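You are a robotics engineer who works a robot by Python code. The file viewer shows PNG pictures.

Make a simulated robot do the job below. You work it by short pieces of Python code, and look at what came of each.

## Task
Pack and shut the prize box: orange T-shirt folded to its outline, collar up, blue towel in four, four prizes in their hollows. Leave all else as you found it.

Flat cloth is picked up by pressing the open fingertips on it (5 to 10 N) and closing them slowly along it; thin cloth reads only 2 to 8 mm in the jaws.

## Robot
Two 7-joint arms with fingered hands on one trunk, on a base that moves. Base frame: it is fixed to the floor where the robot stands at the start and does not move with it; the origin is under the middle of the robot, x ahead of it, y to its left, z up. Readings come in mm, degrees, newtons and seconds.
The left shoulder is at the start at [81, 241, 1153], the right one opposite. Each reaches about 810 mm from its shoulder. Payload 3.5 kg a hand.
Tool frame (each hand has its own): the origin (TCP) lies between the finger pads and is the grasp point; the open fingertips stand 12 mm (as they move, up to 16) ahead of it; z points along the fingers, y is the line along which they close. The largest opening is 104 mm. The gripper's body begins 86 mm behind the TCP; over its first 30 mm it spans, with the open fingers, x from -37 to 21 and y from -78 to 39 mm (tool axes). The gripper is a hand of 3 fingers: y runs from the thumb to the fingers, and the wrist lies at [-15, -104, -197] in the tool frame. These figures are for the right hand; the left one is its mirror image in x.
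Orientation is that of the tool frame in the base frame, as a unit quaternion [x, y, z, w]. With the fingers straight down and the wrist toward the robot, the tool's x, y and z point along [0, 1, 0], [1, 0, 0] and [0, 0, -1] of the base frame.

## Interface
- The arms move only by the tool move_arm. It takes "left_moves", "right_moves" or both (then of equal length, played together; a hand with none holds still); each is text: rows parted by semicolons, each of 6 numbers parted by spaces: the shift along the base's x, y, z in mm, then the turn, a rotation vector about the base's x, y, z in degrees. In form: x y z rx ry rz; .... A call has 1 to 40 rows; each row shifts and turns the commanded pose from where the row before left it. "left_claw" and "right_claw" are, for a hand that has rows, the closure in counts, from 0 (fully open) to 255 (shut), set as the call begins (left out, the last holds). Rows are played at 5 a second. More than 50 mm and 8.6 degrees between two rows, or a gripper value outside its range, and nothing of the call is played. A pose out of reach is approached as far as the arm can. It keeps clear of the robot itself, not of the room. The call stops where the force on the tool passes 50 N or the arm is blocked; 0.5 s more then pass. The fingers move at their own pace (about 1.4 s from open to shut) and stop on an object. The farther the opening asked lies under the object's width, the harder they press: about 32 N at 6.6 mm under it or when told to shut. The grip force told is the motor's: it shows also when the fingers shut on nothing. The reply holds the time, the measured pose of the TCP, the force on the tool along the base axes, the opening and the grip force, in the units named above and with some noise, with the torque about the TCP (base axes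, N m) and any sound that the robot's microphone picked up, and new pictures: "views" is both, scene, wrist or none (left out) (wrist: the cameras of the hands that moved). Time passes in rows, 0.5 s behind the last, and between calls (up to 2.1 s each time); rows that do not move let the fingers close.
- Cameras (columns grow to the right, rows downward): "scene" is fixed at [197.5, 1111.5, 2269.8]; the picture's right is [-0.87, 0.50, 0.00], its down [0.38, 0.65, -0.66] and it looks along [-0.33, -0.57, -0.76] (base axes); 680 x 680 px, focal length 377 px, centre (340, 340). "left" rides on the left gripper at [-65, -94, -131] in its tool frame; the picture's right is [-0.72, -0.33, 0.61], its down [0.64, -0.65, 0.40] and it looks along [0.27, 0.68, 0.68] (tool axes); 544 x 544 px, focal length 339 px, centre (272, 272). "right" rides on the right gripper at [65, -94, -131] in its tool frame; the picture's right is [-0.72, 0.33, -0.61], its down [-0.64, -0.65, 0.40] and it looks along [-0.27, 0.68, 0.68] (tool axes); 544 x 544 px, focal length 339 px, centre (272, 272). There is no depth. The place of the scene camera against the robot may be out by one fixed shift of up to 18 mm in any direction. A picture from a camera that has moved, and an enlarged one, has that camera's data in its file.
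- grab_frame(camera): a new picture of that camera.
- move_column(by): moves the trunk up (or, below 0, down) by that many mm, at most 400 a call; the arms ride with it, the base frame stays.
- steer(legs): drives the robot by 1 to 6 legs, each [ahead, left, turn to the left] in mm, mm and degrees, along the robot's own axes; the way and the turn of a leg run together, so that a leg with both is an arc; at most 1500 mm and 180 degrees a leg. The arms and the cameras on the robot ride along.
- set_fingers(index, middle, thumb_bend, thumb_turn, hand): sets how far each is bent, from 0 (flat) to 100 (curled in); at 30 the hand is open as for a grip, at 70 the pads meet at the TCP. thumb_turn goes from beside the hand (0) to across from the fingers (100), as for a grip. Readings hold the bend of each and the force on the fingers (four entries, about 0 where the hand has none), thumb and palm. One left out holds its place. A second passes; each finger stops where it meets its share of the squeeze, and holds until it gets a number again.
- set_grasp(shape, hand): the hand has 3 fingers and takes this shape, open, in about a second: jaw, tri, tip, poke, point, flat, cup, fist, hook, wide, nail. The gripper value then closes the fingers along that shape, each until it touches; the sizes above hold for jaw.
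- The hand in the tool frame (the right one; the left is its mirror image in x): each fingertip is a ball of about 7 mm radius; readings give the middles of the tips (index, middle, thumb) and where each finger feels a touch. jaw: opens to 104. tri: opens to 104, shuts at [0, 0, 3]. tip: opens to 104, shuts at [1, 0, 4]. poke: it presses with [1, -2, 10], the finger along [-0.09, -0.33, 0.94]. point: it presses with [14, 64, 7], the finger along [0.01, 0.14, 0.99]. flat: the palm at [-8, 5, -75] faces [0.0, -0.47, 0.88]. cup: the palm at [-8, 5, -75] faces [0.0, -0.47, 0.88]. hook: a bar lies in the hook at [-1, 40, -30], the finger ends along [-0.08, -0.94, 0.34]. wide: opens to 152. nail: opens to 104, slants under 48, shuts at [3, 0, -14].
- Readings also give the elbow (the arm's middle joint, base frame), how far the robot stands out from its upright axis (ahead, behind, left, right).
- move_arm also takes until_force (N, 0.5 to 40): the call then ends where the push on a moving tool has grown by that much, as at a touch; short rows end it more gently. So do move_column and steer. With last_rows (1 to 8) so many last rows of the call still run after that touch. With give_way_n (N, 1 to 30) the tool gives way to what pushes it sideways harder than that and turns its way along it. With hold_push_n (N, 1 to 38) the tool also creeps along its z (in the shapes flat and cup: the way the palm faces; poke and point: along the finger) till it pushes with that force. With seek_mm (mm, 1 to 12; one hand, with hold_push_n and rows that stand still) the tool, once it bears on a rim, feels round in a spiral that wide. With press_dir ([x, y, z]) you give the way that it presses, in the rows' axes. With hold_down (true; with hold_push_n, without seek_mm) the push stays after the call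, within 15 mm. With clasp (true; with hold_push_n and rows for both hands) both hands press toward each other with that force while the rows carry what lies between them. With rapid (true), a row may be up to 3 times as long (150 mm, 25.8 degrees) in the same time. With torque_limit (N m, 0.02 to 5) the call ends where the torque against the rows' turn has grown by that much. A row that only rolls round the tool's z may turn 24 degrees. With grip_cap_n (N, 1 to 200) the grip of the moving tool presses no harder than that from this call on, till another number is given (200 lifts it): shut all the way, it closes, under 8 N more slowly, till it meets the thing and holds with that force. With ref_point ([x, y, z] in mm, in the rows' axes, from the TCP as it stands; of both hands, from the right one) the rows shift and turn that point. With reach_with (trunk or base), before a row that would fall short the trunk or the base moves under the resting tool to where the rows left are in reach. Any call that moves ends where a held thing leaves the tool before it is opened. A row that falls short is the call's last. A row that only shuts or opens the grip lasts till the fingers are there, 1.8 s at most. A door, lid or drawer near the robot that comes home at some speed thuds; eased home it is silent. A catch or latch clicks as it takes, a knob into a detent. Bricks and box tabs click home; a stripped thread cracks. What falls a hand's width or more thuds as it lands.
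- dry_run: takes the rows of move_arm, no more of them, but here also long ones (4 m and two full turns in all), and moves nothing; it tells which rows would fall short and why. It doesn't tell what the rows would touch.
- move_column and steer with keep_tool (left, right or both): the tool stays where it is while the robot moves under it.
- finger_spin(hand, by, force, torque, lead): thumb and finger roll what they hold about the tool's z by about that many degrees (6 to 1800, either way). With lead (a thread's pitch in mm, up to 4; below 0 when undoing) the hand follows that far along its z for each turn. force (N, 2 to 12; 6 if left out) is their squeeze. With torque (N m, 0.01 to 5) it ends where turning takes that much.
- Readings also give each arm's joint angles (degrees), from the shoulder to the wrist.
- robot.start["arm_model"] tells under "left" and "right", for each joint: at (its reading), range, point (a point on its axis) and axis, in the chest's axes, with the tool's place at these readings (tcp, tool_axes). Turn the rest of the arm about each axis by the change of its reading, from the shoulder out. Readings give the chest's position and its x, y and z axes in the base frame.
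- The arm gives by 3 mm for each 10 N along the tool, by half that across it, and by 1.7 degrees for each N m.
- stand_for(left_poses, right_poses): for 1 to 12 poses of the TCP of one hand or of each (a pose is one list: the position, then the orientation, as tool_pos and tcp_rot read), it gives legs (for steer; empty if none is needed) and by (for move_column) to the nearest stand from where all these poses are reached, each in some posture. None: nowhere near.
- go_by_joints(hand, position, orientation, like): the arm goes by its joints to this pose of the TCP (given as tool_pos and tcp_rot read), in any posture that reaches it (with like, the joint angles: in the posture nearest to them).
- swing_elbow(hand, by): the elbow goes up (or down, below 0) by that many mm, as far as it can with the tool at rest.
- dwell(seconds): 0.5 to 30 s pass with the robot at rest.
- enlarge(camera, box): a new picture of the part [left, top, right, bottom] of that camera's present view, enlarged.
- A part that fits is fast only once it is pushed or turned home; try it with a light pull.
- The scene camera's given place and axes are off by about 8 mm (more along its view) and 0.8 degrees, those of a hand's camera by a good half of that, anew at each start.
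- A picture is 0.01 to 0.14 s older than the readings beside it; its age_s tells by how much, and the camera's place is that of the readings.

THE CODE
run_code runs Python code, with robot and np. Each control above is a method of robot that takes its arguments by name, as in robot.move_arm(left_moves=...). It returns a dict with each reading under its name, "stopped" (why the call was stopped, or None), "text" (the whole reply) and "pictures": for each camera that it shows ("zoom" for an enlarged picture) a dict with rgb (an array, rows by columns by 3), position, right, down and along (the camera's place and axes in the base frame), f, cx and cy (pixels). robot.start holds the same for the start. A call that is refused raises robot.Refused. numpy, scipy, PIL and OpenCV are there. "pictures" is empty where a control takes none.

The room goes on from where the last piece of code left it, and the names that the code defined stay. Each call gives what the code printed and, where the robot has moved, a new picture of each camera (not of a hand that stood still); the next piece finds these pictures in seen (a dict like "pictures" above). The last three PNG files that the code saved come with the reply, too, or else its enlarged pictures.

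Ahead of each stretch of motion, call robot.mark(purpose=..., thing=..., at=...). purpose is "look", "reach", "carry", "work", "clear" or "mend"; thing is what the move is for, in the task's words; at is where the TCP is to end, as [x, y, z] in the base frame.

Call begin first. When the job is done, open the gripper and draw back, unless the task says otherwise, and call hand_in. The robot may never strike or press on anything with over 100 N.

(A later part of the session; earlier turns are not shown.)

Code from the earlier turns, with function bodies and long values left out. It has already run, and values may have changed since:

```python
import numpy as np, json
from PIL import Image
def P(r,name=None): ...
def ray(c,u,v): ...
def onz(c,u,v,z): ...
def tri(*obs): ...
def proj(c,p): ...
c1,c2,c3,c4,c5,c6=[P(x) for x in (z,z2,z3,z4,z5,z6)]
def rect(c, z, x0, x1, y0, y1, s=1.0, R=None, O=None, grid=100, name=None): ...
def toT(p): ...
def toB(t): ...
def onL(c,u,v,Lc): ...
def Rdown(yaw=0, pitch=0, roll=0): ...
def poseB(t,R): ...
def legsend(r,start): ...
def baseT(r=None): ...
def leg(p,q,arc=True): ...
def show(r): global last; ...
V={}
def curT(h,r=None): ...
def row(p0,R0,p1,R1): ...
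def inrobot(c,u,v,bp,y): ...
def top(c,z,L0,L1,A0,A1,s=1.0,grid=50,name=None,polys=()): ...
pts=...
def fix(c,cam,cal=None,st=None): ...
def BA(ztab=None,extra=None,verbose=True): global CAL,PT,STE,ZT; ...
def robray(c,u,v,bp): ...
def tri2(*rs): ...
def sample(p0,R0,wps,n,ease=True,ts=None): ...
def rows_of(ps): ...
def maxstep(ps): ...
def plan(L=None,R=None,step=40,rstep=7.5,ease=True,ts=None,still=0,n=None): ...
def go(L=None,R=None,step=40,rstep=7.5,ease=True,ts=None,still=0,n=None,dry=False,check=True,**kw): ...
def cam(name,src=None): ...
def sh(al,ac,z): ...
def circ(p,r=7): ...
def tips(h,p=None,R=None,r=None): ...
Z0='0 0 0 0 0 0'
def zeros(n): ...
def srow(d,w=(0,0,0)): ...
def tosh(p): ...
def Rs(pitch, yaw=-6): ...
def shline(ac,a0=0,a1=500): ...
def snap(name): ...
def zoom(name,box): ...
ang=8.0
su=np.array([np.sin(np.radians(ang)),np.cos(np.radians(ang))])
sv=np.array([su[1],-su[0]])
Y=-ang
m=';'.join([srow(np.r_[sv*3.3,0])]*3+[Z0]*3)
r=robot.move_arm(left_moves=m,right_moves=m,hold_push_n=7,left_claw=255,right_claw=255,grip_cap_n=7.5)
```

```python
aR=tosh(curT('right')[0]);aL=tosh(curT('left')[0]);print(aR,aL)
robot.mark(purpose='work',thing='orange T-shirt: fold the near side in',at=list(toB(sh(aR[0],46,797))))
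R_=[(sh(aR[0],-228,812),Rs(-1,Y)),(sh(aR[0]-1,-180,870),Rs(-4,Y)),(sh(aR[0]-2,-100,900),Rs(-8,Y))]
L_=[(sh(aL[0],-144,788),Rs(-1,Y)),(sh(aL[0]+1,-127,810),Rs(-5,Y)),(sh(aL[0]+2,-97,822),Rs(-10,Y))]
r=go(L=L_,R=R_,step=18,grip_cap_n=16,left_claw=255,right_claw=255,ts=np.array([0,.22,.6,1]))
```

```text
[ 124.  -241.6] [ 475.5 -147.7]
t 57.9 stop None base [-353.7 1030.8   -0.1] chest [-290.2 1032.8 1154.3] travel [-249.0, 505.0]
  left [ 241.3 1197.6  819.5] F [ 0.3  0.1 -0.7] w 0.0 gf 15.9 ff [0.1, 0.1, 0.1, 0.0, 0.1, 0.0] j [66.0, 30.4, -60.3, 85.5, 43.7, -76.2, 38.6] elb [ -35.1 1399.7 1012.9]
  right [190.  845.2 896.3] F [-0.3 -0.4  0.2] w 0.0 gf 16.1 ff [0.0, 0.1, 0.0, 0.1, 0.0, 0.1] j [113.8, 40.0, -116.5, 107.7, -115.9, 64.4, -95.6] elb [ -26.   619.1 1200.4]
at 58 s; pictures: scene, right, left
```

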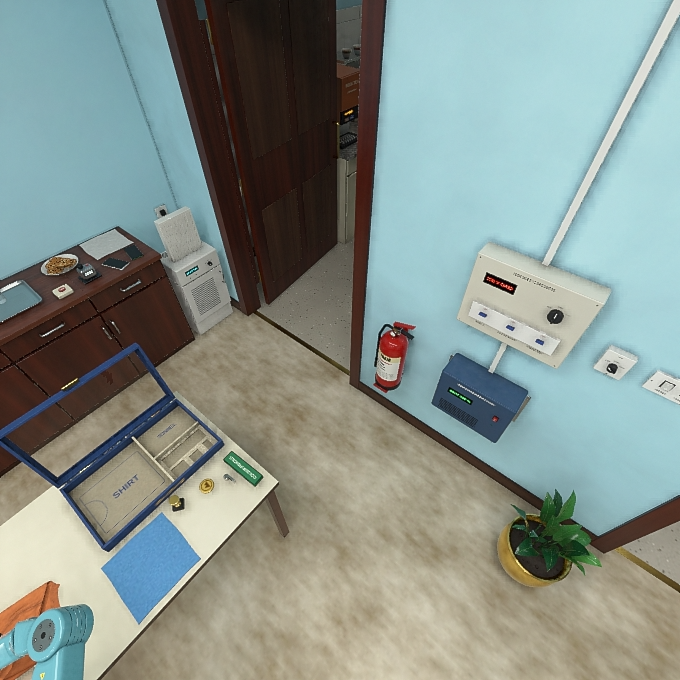

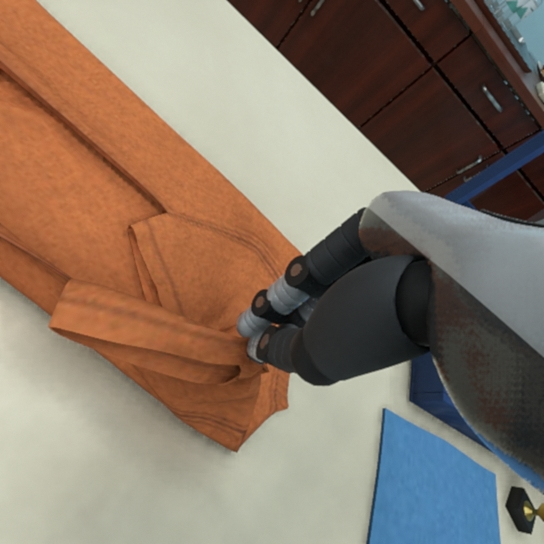

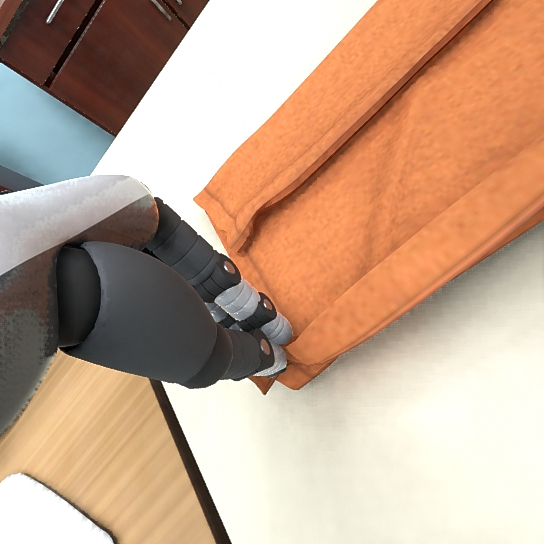

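```python
R_=[(sh(aR[0]-2,-30,882),Rs(-12,Y)),(sh(aR[0]-2,25,838),Rs(-16,Y)),(sh(aR[0]-2,49,803),Rs(-18,Y))]
L_=[(sh(aL[0]+2,-72,817),Rs(-16,Y)),(sh(aL[0]+2,-52,803),Rs(-22,Y)),(sh(aL[0]+2,-42,791),Rs(-25,Y))]
r=go(L=L_,R=R_,step=18,ts=np.array([0,.38,.76,1]))
V['p16']=dict(right=snap('right'),left=snap('left'))
top(V['p16']['right'],770,680,1080,130,460,2.2,name='a.png',polys=[shline(95),shline(0),shline(-95)])
top(V['p16']['left'],770,900,1300,130,460,2.2,name='b.png',polys=[shline(95),shline(0),shline(-95)])
```

```text
t 61.8 stop None base [-353.7 1030.8   -0.1] chest [-291.3 1032.  1155.6] travel [-249.0, 505.0]
  left [ 297.7 1188.2  788.9] F [ 0.1 -0.5 -0.2] w 0.0 gf 16.0 ff [0.0, 0.0, 0.0, 0.1, 0.0, 0.0] j [80.7, 2.3, -59.2, 21.3, 54.0, -70.4, 8.6] elb [  19.6 1261.4 1067.8]
  right [336.4 825.2 805.7] F [ 0.5  0.8 -0.4] w 0.0 gf 16.5 ff [0.0, 0.1, 0.0, 0.0, 0.0, 0.0] j [88.3, 2.2, -103.0, 10.1, -85.0, 58.1, -161.6] elb [  21.4  805.8 1084.3]
at 62 s; pictures: scene, right, left, a.png, b.png
```

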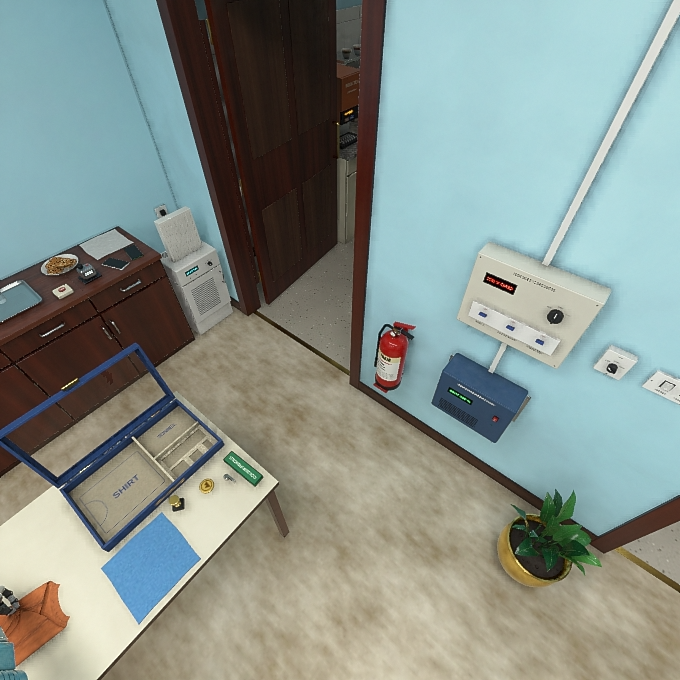

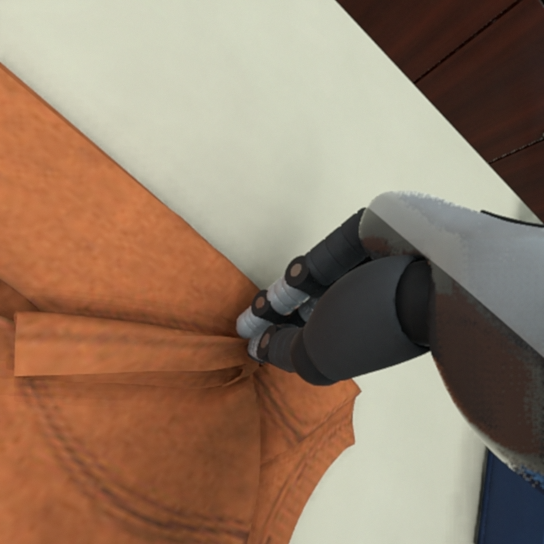

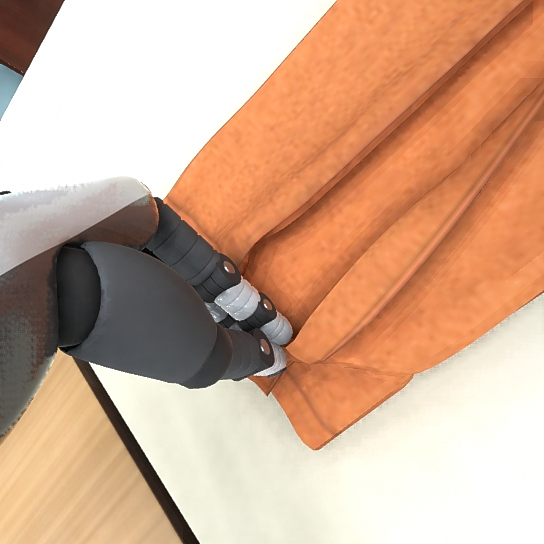

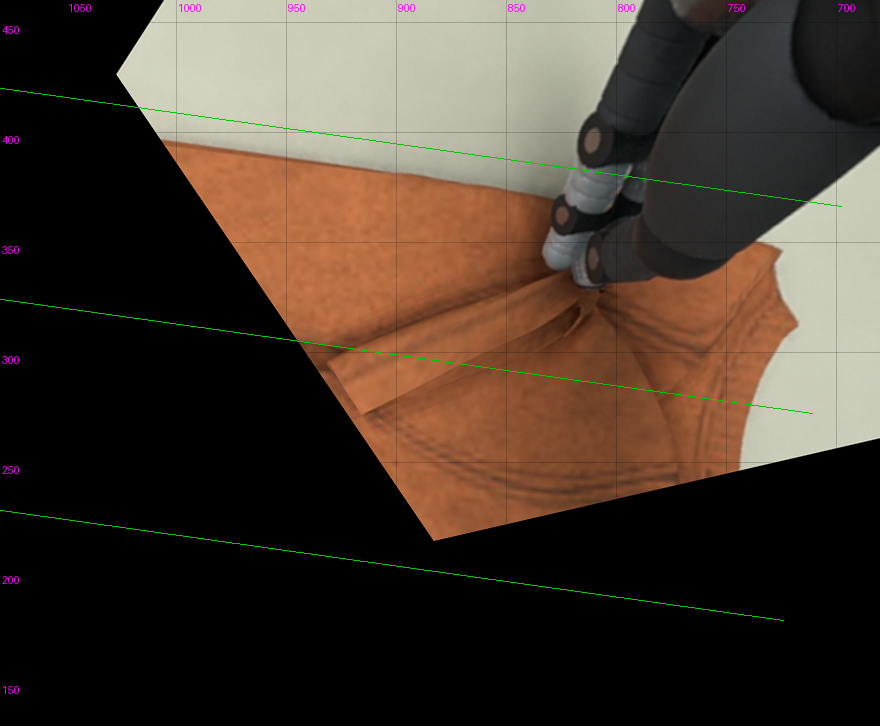

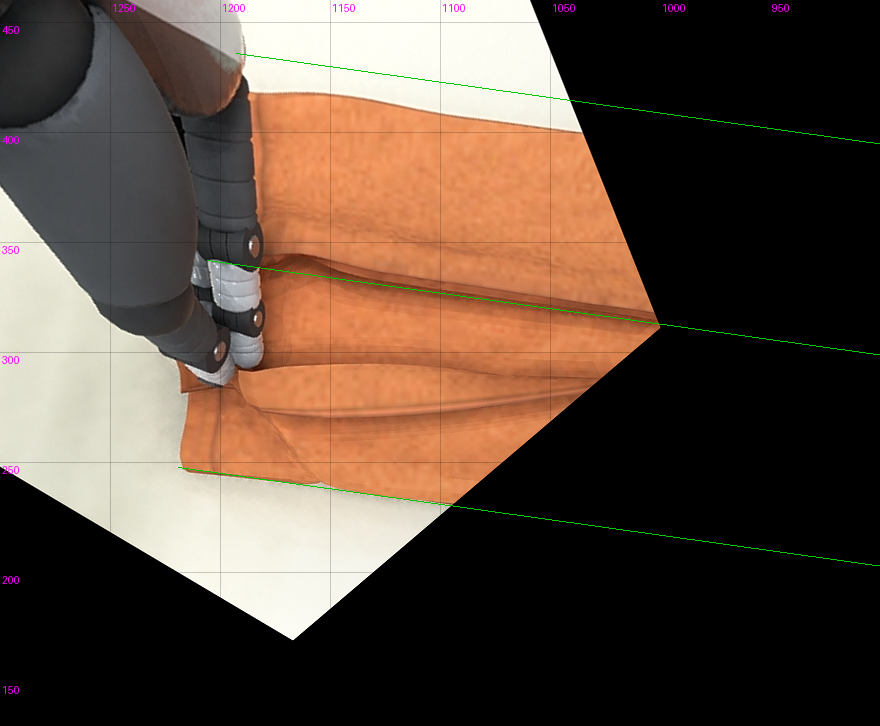

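```python
pts['olBL']=dict(c1=(164,345),c6=(211,160),p3l=(381,190),p3r=(71,96),p1l=(292,276))
pts['olFL']=dict(c1=(219,420),c6=(100,330),p3l=(458,252),p1l=(268,379))
pts['olBR']=dict(c1=(284,249),c6=(483,262),p3l=(494,83),p3a=(226,21),p4a=(72,345),p1l=(416,272))
pts['olFR']=dict(c1=(341,314),c6=(328,502),p3a=(57,202),p4a=(228,517),p1z=(230,238),c4=(246,233))
BA(ztab=761,verbose=False)
for k in('olBL','olFL','olBR','olFR','troH_BL','penH_BL'):print(k,toT(PT[k]))
zs=zoom('scene',[0,560,120,680])
top(zs,768,660,1000,130,460,2.4,name='a.png',polys=[shline(95),shline(0),shline(-95)])
top(fix(c6,'left'),767,250,600,270,620,2.4,name='b.png')
```

```text
tabBR p4a [ 6.6 -2.7]
olBL p3l [-0.1 -2.1]
olBL p1l [-1.   2.3]
olFR c1 [-0.4 -2.5]
olBL [538.7 533.7 770.2]
olFL [338.  530.6 770.8]
olBR [543.2 288.3 770.2]
olFR [343.9 284.6 770.1]
troH_BL [359.6 246.6 778.4]
penH_BL [425.4 246.6 775.6]
at 63 s; pictures: a.png, b.png
```

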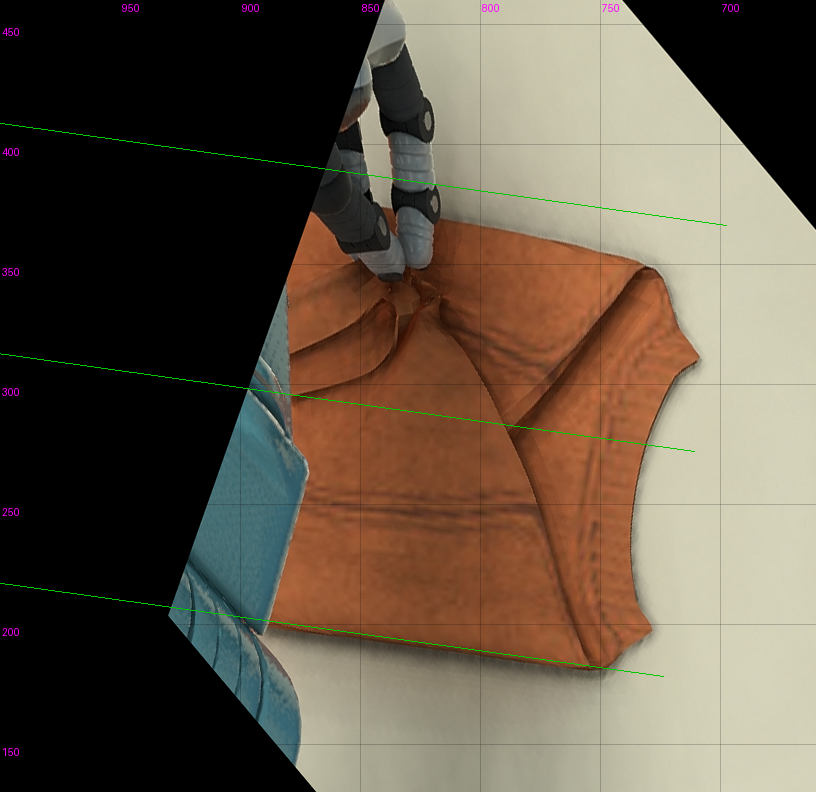

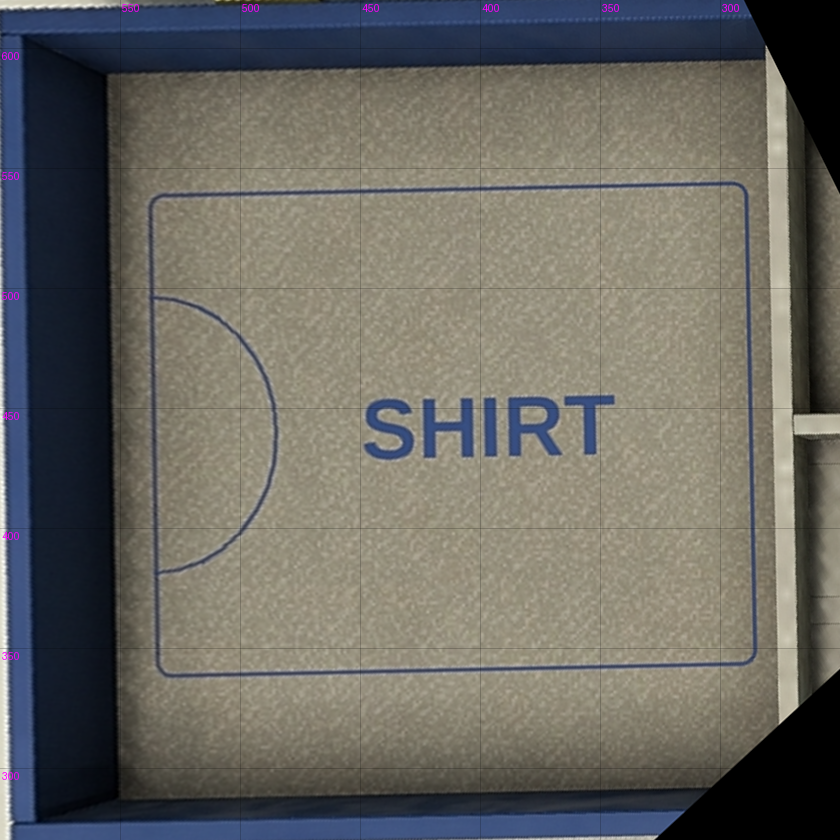

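```python
robot.mark(purpose='mend',thing='orange T-shirt: move the near fold out to the outline width',at=list(toB(sh(aR[0]-2,3,803))))
R_=[(sh(aR[0]-2,10,838),Rs(-14,Y)),(sh(aR[0]-2,-55,870),Rs(-9,Y)),(sh(aR[0]-2,-118,880),Rs(-4,Y))]
L_=[(sh(aL[0]+1,-60,802),Rs(-19,Y)),(sh(aL[0],-88,810),Rs(-11,Y)),(sh(aL[0],-116,808),Rs(-4,Y))]
r=go(L=L_,R=R_,step=18,ts=np.array([0,.3,.66,1]))
V['p17']=dict(right=snap('right'),left=snap('left'))
top(V['p17']['right'],766,680,1080,100,430,2.2,name='a.png',polys=[shline(77),shline(-19),shline(-119)])
top(V['p17']['left'],766,900,1300,130,460,2.2,name='b.png',polys=[shline(77),shline(-19),shline(-119)])
```

```text
t 67.2 stop None base [-353.7 1030.8   -0.1] chest [-291.5 1031.8 1156. ] travel [-249.0, 505.0]
  left [ 223.5 1200.   809.4] F [-0.3 -0.3 -0.1] w 0.0 gf 16.3 ff [0.0, 0.0, 0.0, 0.0, 0.1, 0.0] j [61.2, 35.1, -61.5, 95.2, 36.9, -72.4, 44.9] elb [ -56.4 1422.4 1000. ]
  right [174.5 845.2 876.6] F [-0.2  1.1  0.5] w 0.0 gf 15.5 ff [0.1, 0.1, 0.0, 0.0, 0.0, 0.0] j [112.9, 40.5, -120.3, 113.7, -125.5, 64.0, -85.8] elb [ -29.2  616.8 1192.8]
at 67 s; pictures: scene, right, left, a.png, b.png
```

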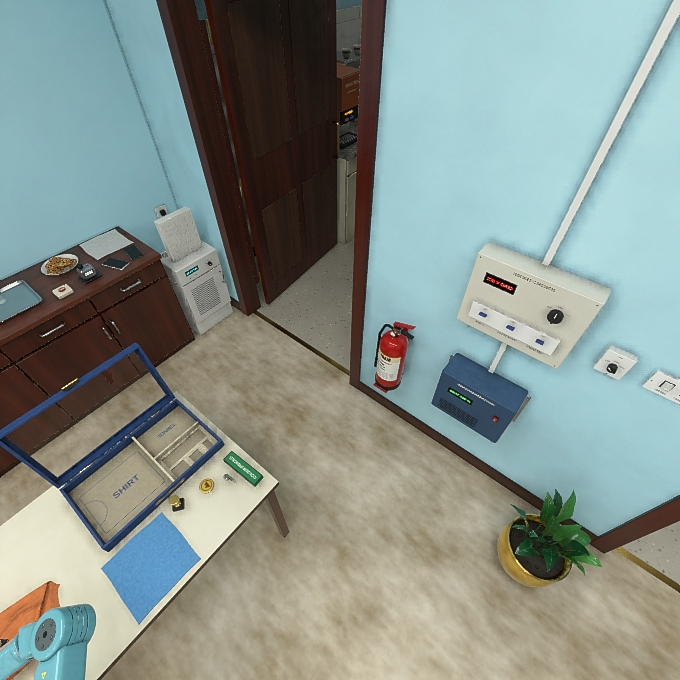

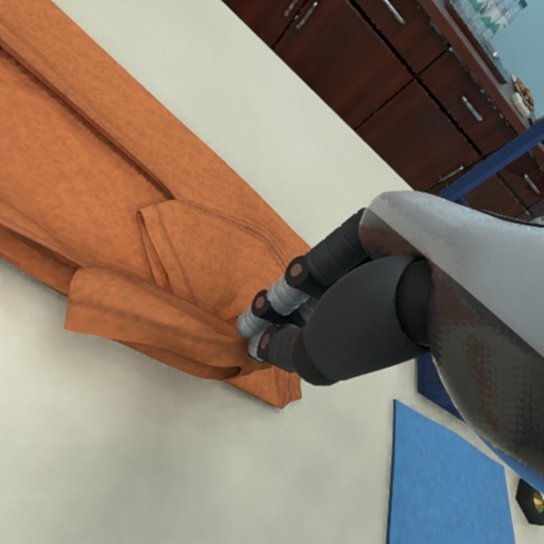

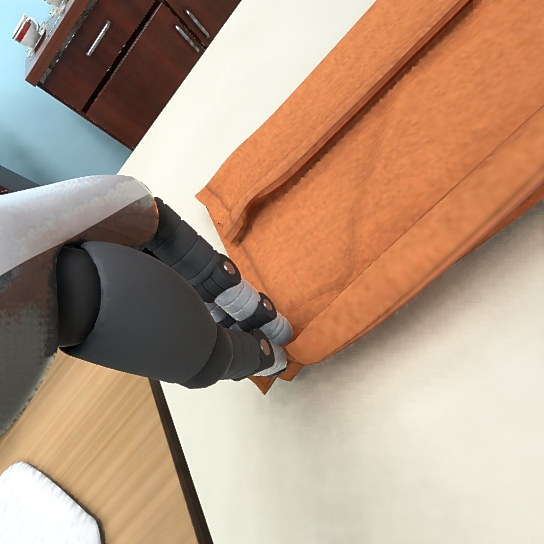

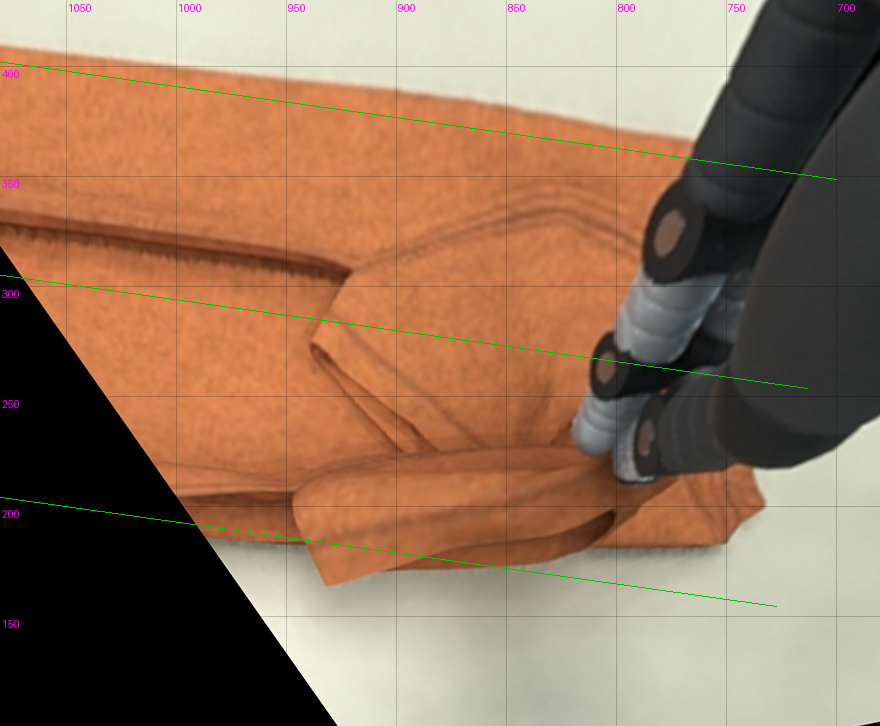

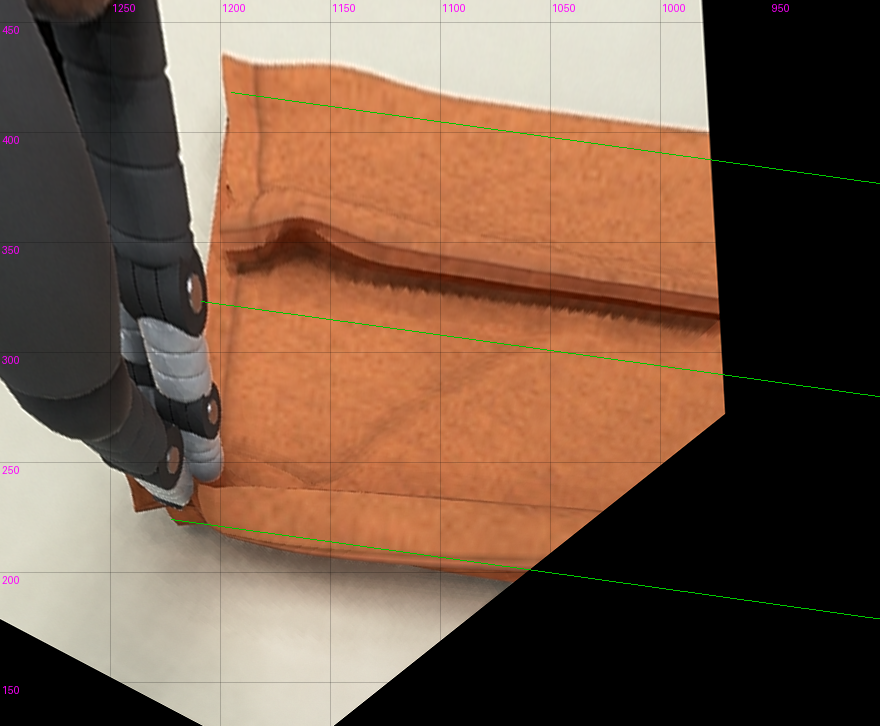

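```python
R_=[(sh(aR[0]-2,-62,868),Rs(-9,Y)),(sh(aR[0]-2,-13,834),Rs(-15,Y)),(sh(aR[0]-2,9,803),Rs(-18,Y))]
L_=[(sh(aL[0]+1,-100,806),Rs(-11,Y)),(sh(aL[0]+2,-85,798),Rs(-19,Y)),(sh(aL[0]+2,-76,790),Rs(-24,Y))]
r=go(L=L_,R=R_,step=18,ts=np.array([0,.36,.76,1]))
V['p18']=dict(right=snap('right'),left=snap('left'))
pl=[shline(80),shline(-19),shline(-118)]
top(V['p18']['right'],770,680,1080,130,460,2.2,name='a.png',polys=pl)
top(V['p18']['left'],770,900,1300,130,460,2.2,name='b.png',polys=pl)
top(zoom('scene',[0,560,120,680]),768,660,1000,130,460,2.4,name='c.png',polys=pl)
```

```text
t 72.1 stop None base [-353.7 1030.8   -0.1] chest [-291.6 1032.  1156. ] travel [-249.0, 505.0]
  left [ 262.4 1192.1  789.9] F [-0.1 -0.2  0.1] w 0.0 gf 15.4 ff [0.0, 0.1, 0.1, 0.0, 0.0, 0.1] j [72.5, 16.8, -61.4, 54.7, 52.4, -77.7, 23.9] elb [   1.  1333.7 1028.5]
  right [296.7 830.3 803.9] F [0.7 1.1 1. ] w 0.0 gf 16.1 ff [0.1, 0.0, 0.0, 0.1, 0.0, 0.1] j [96.0, 20.9, -112.8, 54.2, -93.4, 54.1, -132.8] elb [  16.8  707.1 1120.4]
at 72 s; pictures: scene, right, left, a.png, b.png, c.png
```

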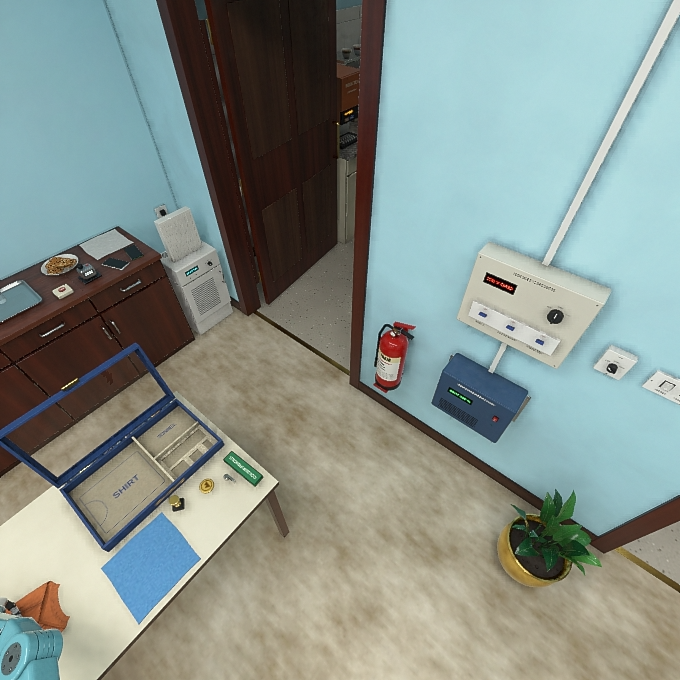

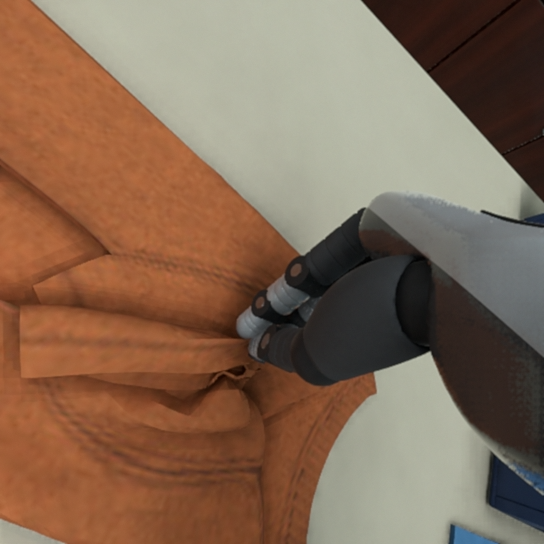

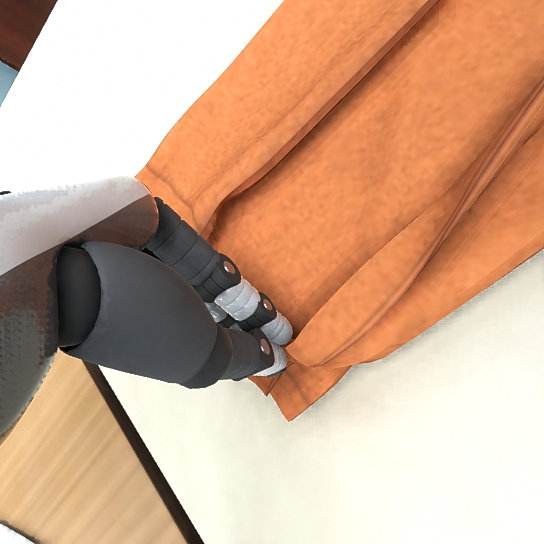

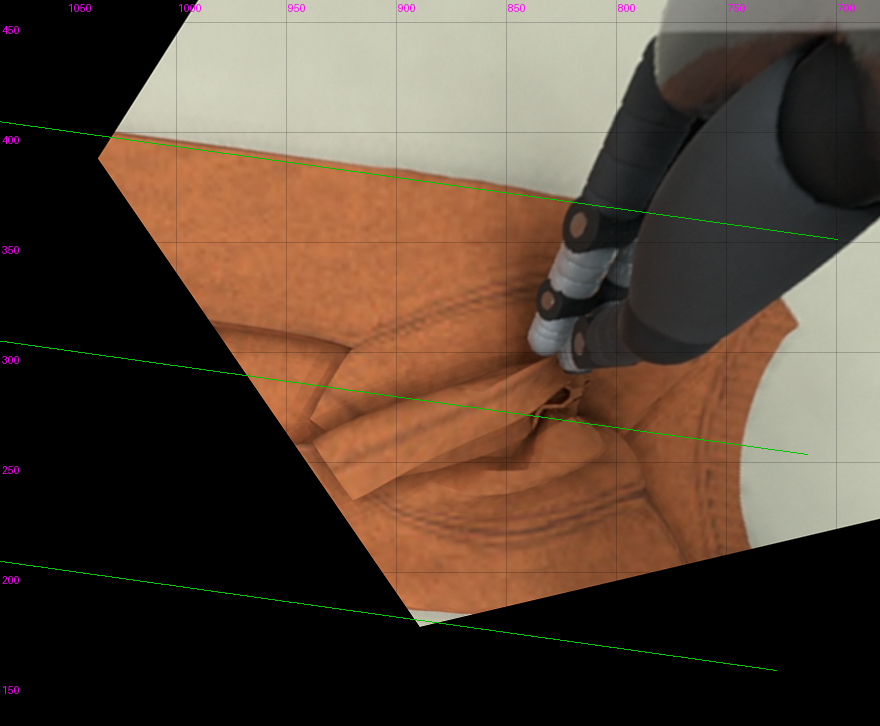

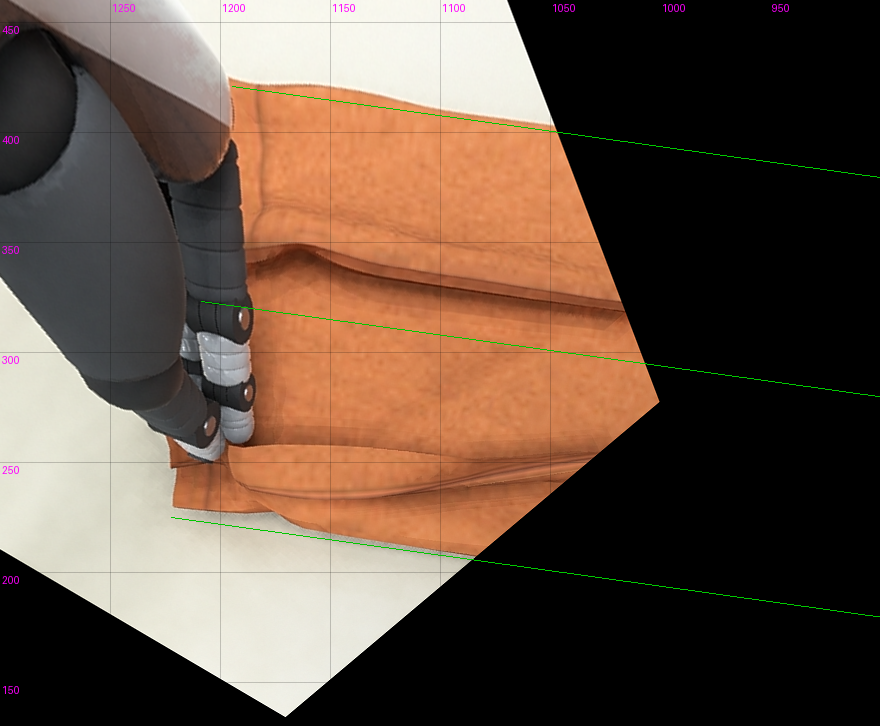

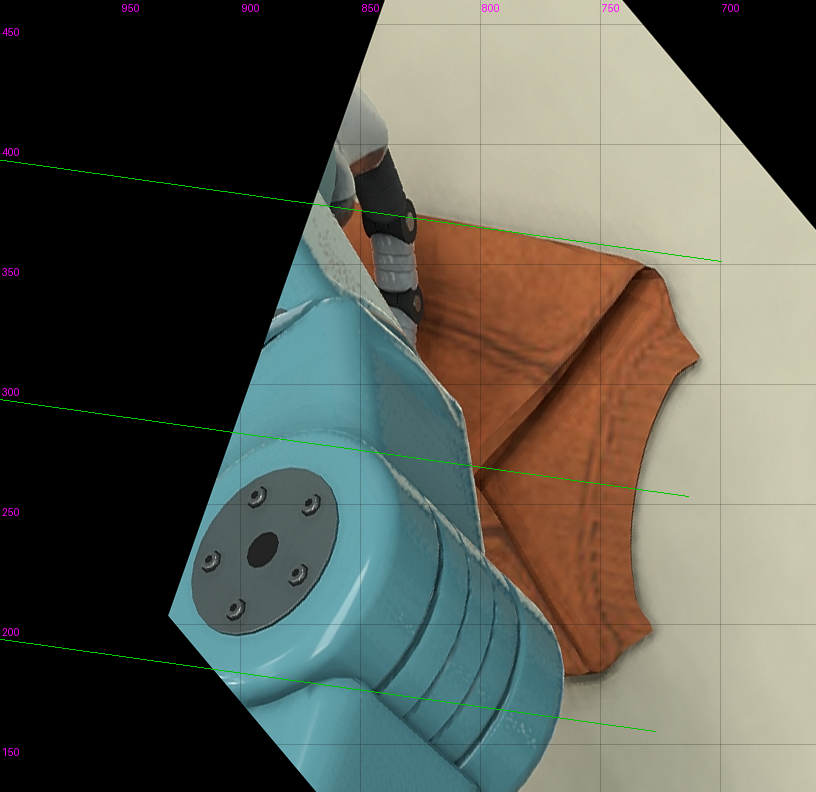

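```python
robot.mark(purpose='clear',thing='orange T-shirt',at=list(toB(sh(aR[0]-2,25,812))))
pR,RR=curT('right');pL,RL=curT('left')
r=go(L=[(pL+np.r_[sv*18,8],Rs(-4,Y))],R=[(pR+np.r_[sv*20,6],Rs(0,Y))],n=5,left_claw=200,right_claw=200)
V['p19']=dict(right=snap('right'),left=snap('left'))
top(V['p19']['right'],772,680,1080,130,460,2.2,name='a.png',polys=pl+[circ(t) for t in tips('right')])
top(V['p19']['left'],772,900,1300,130,460,2.2,name='b.png',polys=pl+[circ(t) for t in tips('left')])
```

```text
t 73.8 stop None base [-353.7 1030.8   -0.1] chest [-290.7 1030.2 1156. ] travel [-249.0, 505.0]
  left [ 280.7 1191.3  797.9] F [-0.1 -1.   0.3] w 25.2 gf 0.0 ff [0.0, 0.0, 0.0, 0.0, 0.0, 0.1] j [66.1, 26.6, -62.8, 75.9, 39.3, -65.1, 37.4] elb [ -28.1 1386.1 1008.8]
  right [315.2 827.7 808.4] F [0.4 0.1 0.4] w 25.0 gf 0.0 ff [0.1, 0.0, 0.0, 0.0, 0.0, 0.0] j [100.1, 25.4, -121.8, 71.0, -121.0, 43.2, -102.2] elb [  10.1  684.2 1141.1]
at 74 s; pictures: scene, right, left, a.png, b.png
```

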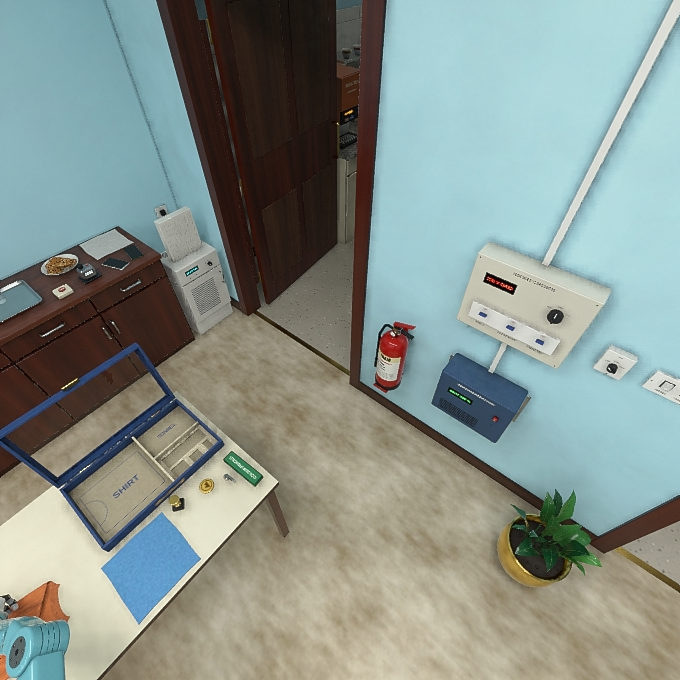

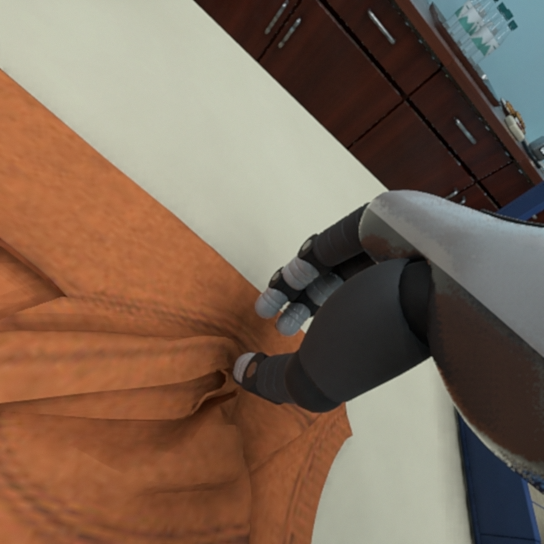

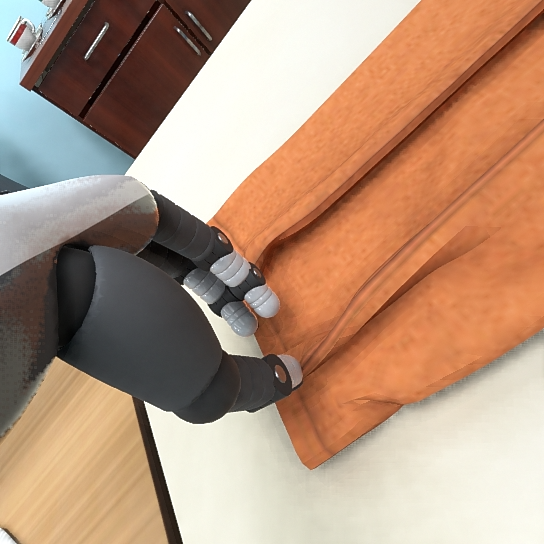

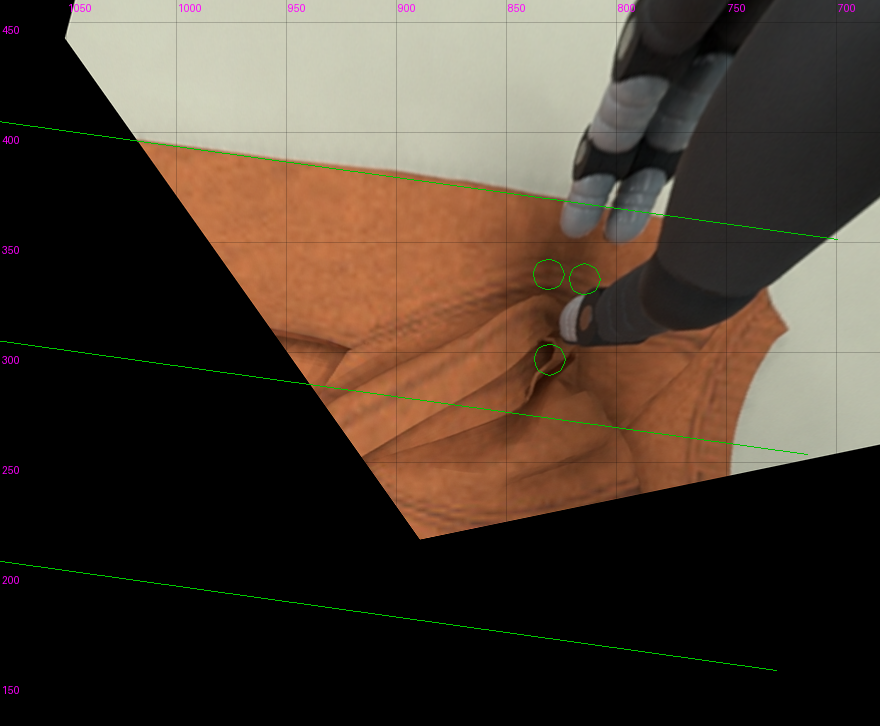

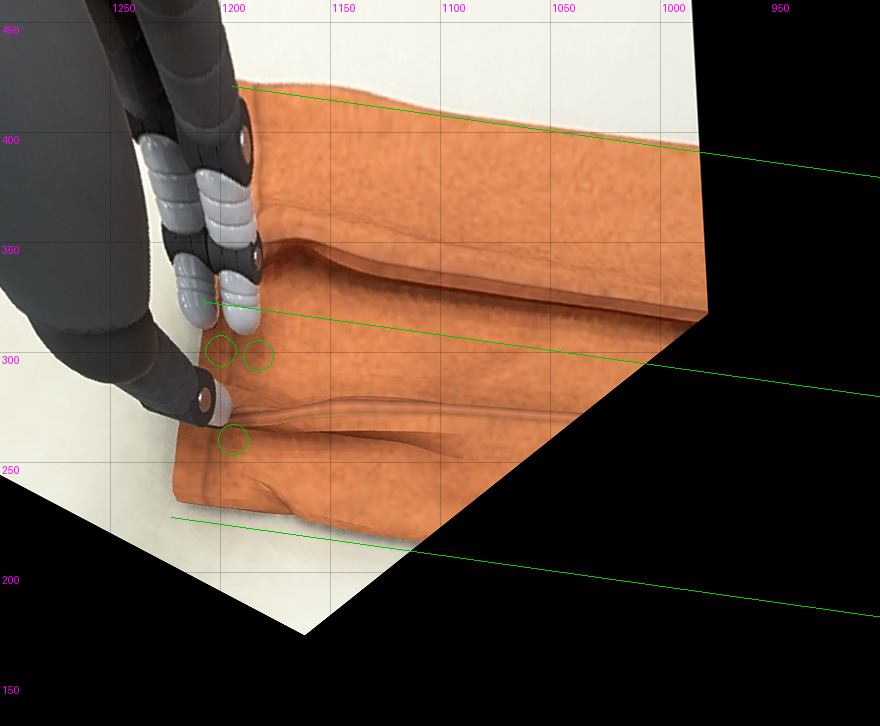

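```python
robot.mark(purpose='work',thing='orange T-shirt: smooth the near flap flat',at=list(toB((368,868,795))))
L_=[((262,1190,806),Rs(0,Y)),((250,1188,795),Rs(0,Y)),((254,1187,788),Rs(0,Y)),((290,1182,785),Rs(0,Y)),((318,1179,786),Rs(0,Y)),((326,1180,815),Rs(0,Y))]
R_=[((290,838,822),Rs(2,Y)),((262,850,812),Rs(4,Y)),((264,852,797),Rs(5,Y)),((315,858,795),Rs(7,Y)),((366,862,795),Rs(9,Y)),((372,858,825),Rs(9,Y))]
r=go(L=L_,R=R_,step=15,ts=np.array([0,.14,.27,.36,.6,.85,1]),left_claw=238,right_claw=238)
V['p20']=dict(right=snap('right'),left=snap('left'))
top(V['p20']['right'],772,680,1080,130,460,2.2,name='a.png',polys=pl+[circ(t) for t in tips('right')])
top(V['p20']['left'],772,900,1300,130,460,2.2,name='b.png',polys=pl+[circ(t) for t in tips('left')])
top(zoom('scene',[0,560,120,680]),772,660,1000,130,460,2.4,name='c.png',polys=pl)
```

```text
t 78.9 stop None base [-353.7 1030.8   -0.1] chest [-291.2 1031.5 1153.6] travel [-249.0, 505.0]
  left [ 325.7 1177.7  815. ] F [-0.2 -0.3  0.6] w 6.6 gf 0.0 ff [0.0, 0.0, 0.0, 0.0, 0.1, 0.1] j [70.3, 21.4, -62.9, 65.7, 39.1, -59.7, 34.4] elb [ -12.7 1355.2 1022.1]
  right [373.4 858.1 825.5] F [-0.9 -0.  -0.4] w 5.9 gf 0.1 ff [0.1, 0.0, 0.0, 0.0, 0.1, 0.0] j [97.1, 16.7, -119.1, 57.9, -127.6, 41.0, -99.7] elb [  22.9  727.7 1125.1]
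at 79 s; pictures: scene, right, left, a.png, b.png, c.png
```

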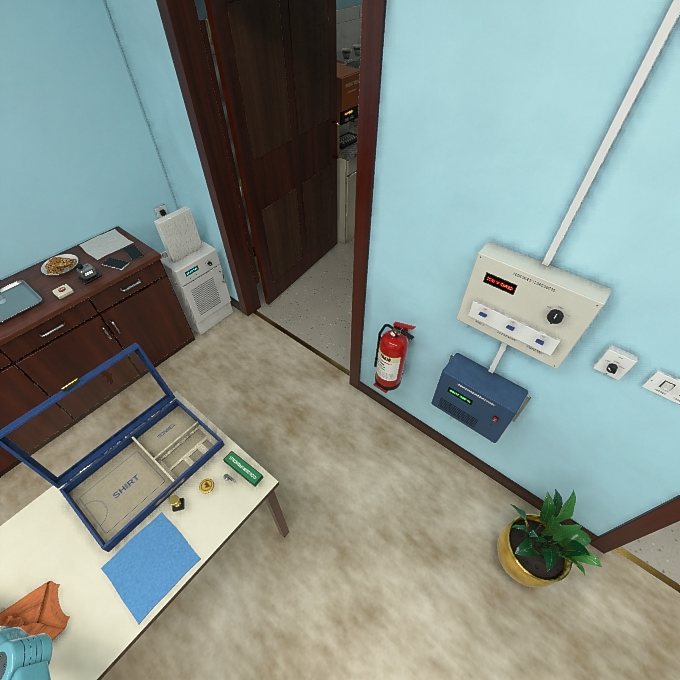

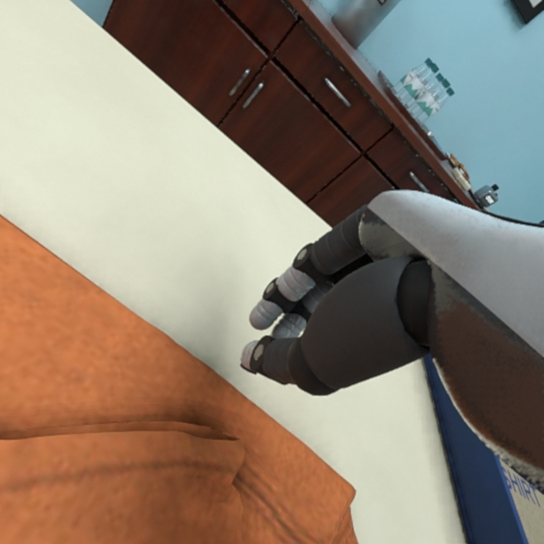

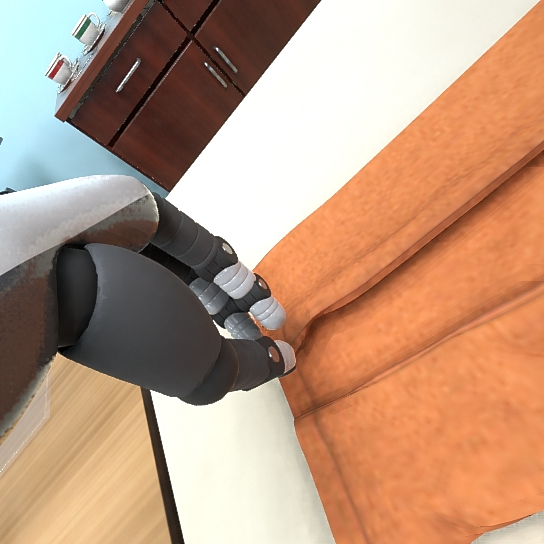

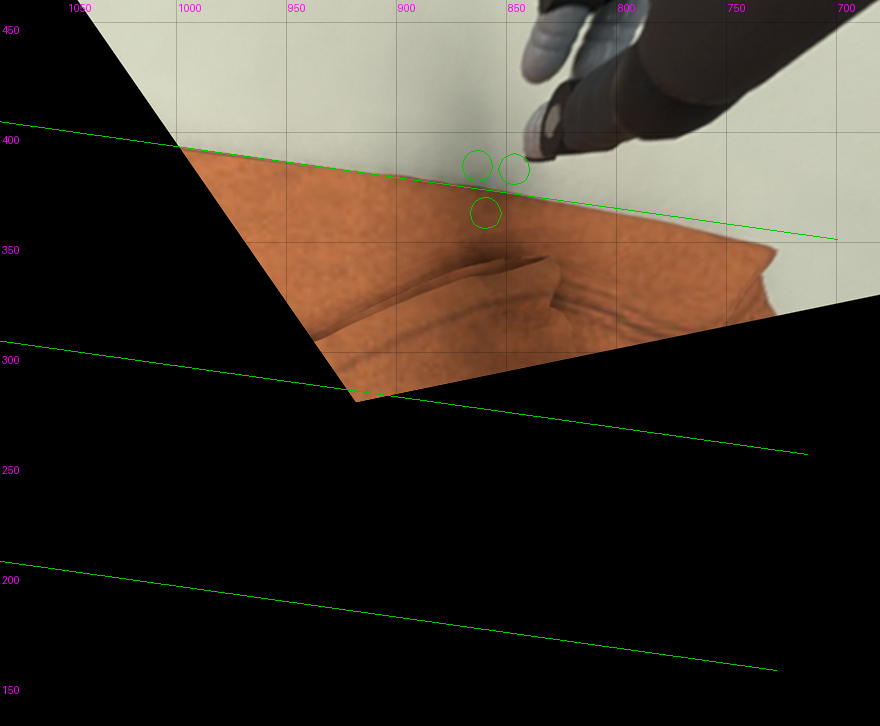

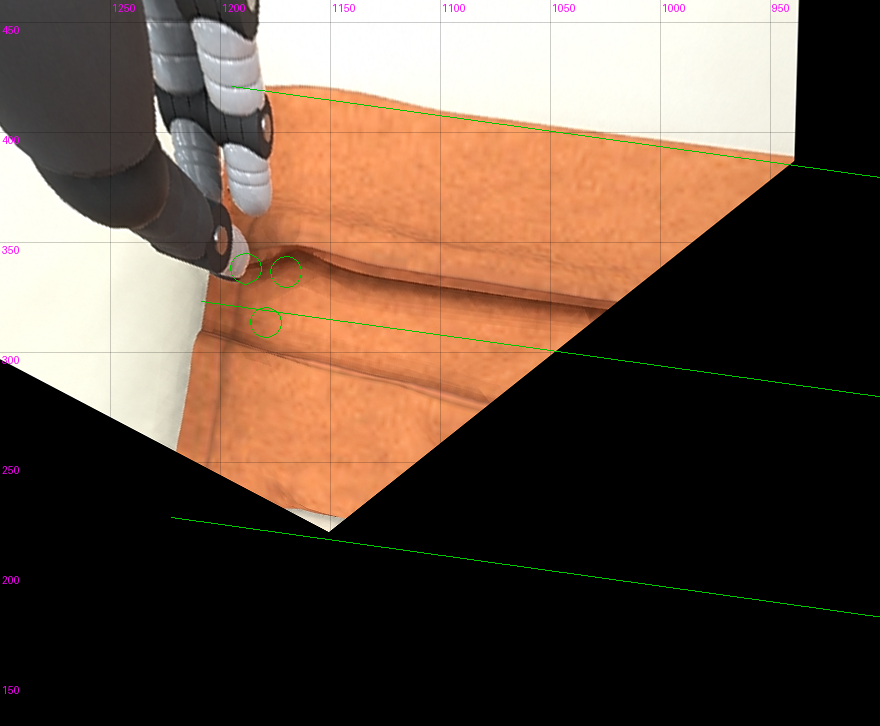

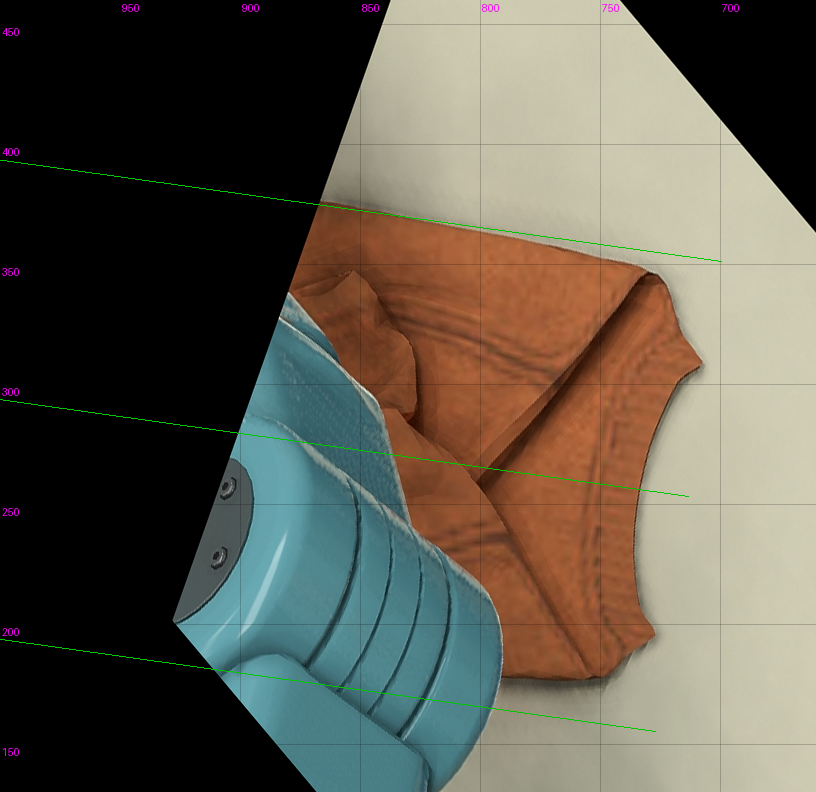

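```python
robot.mark(purpose='reach',thing='orange T-shirt, both hem corners',at=list(toB((250,1190,773))))
r=robot.steer(legs=[leg(baseT(),np.array([-192,1085,0.]))],keep_tool='both');show(r)
C0=np.array([253.2,713.1]);print(tosh((309,708)),tosh((196,727)),tosh((420,1190)),tosh((235,1220)))
gL=sh(472,70,800);gR=sh(472,-66,800);print(gL,gR)
go(L=[(gL+[0,0,25],Rs(0,-60)),(gL,Rs(0,-98))],R=[((290,1000,860),Rs(0,35)),(gR,Rs(0,82))],dry=True)
```

```text
t 83.0 stop None base [-194.3 1084.1   -0.4] chest [-129.5 1086.5 1156.7] travel [-251.0, 503.0]
  left [ 325.9 1177.2  815.4] F [-0.5  0.3  0.8] w 6.6 gf 0.0 ff [0.1, 0.0, 0.0, 0.1, 0.1, 0.0] j [57.7, 30.5, -66.6, 109.6, 23.9, -81.2, 60.0] elb [  99.4 1454.1  978.2]
  right [370.8 858.  827.3] F [-0.   0.8 -0.9] w 5.9 gf 0.1 ff [0.0, 0.1, 0.0, 0.0, 0.1, 0.0] j [103.9, 43.8, -125.1, 110.3, -153.1, 59.5, -74.7] elb [ 123.5  653.1 1154.1]
[ 2.7 56. ] [  5.8 -58.6] [495.5  98.8] [499.4 -88.6]
[ 388.2 1170.8  800. ] [ 253.5 1189.7  800. ]
DRY every row is in reach
at 83 s; pictures: scene
```

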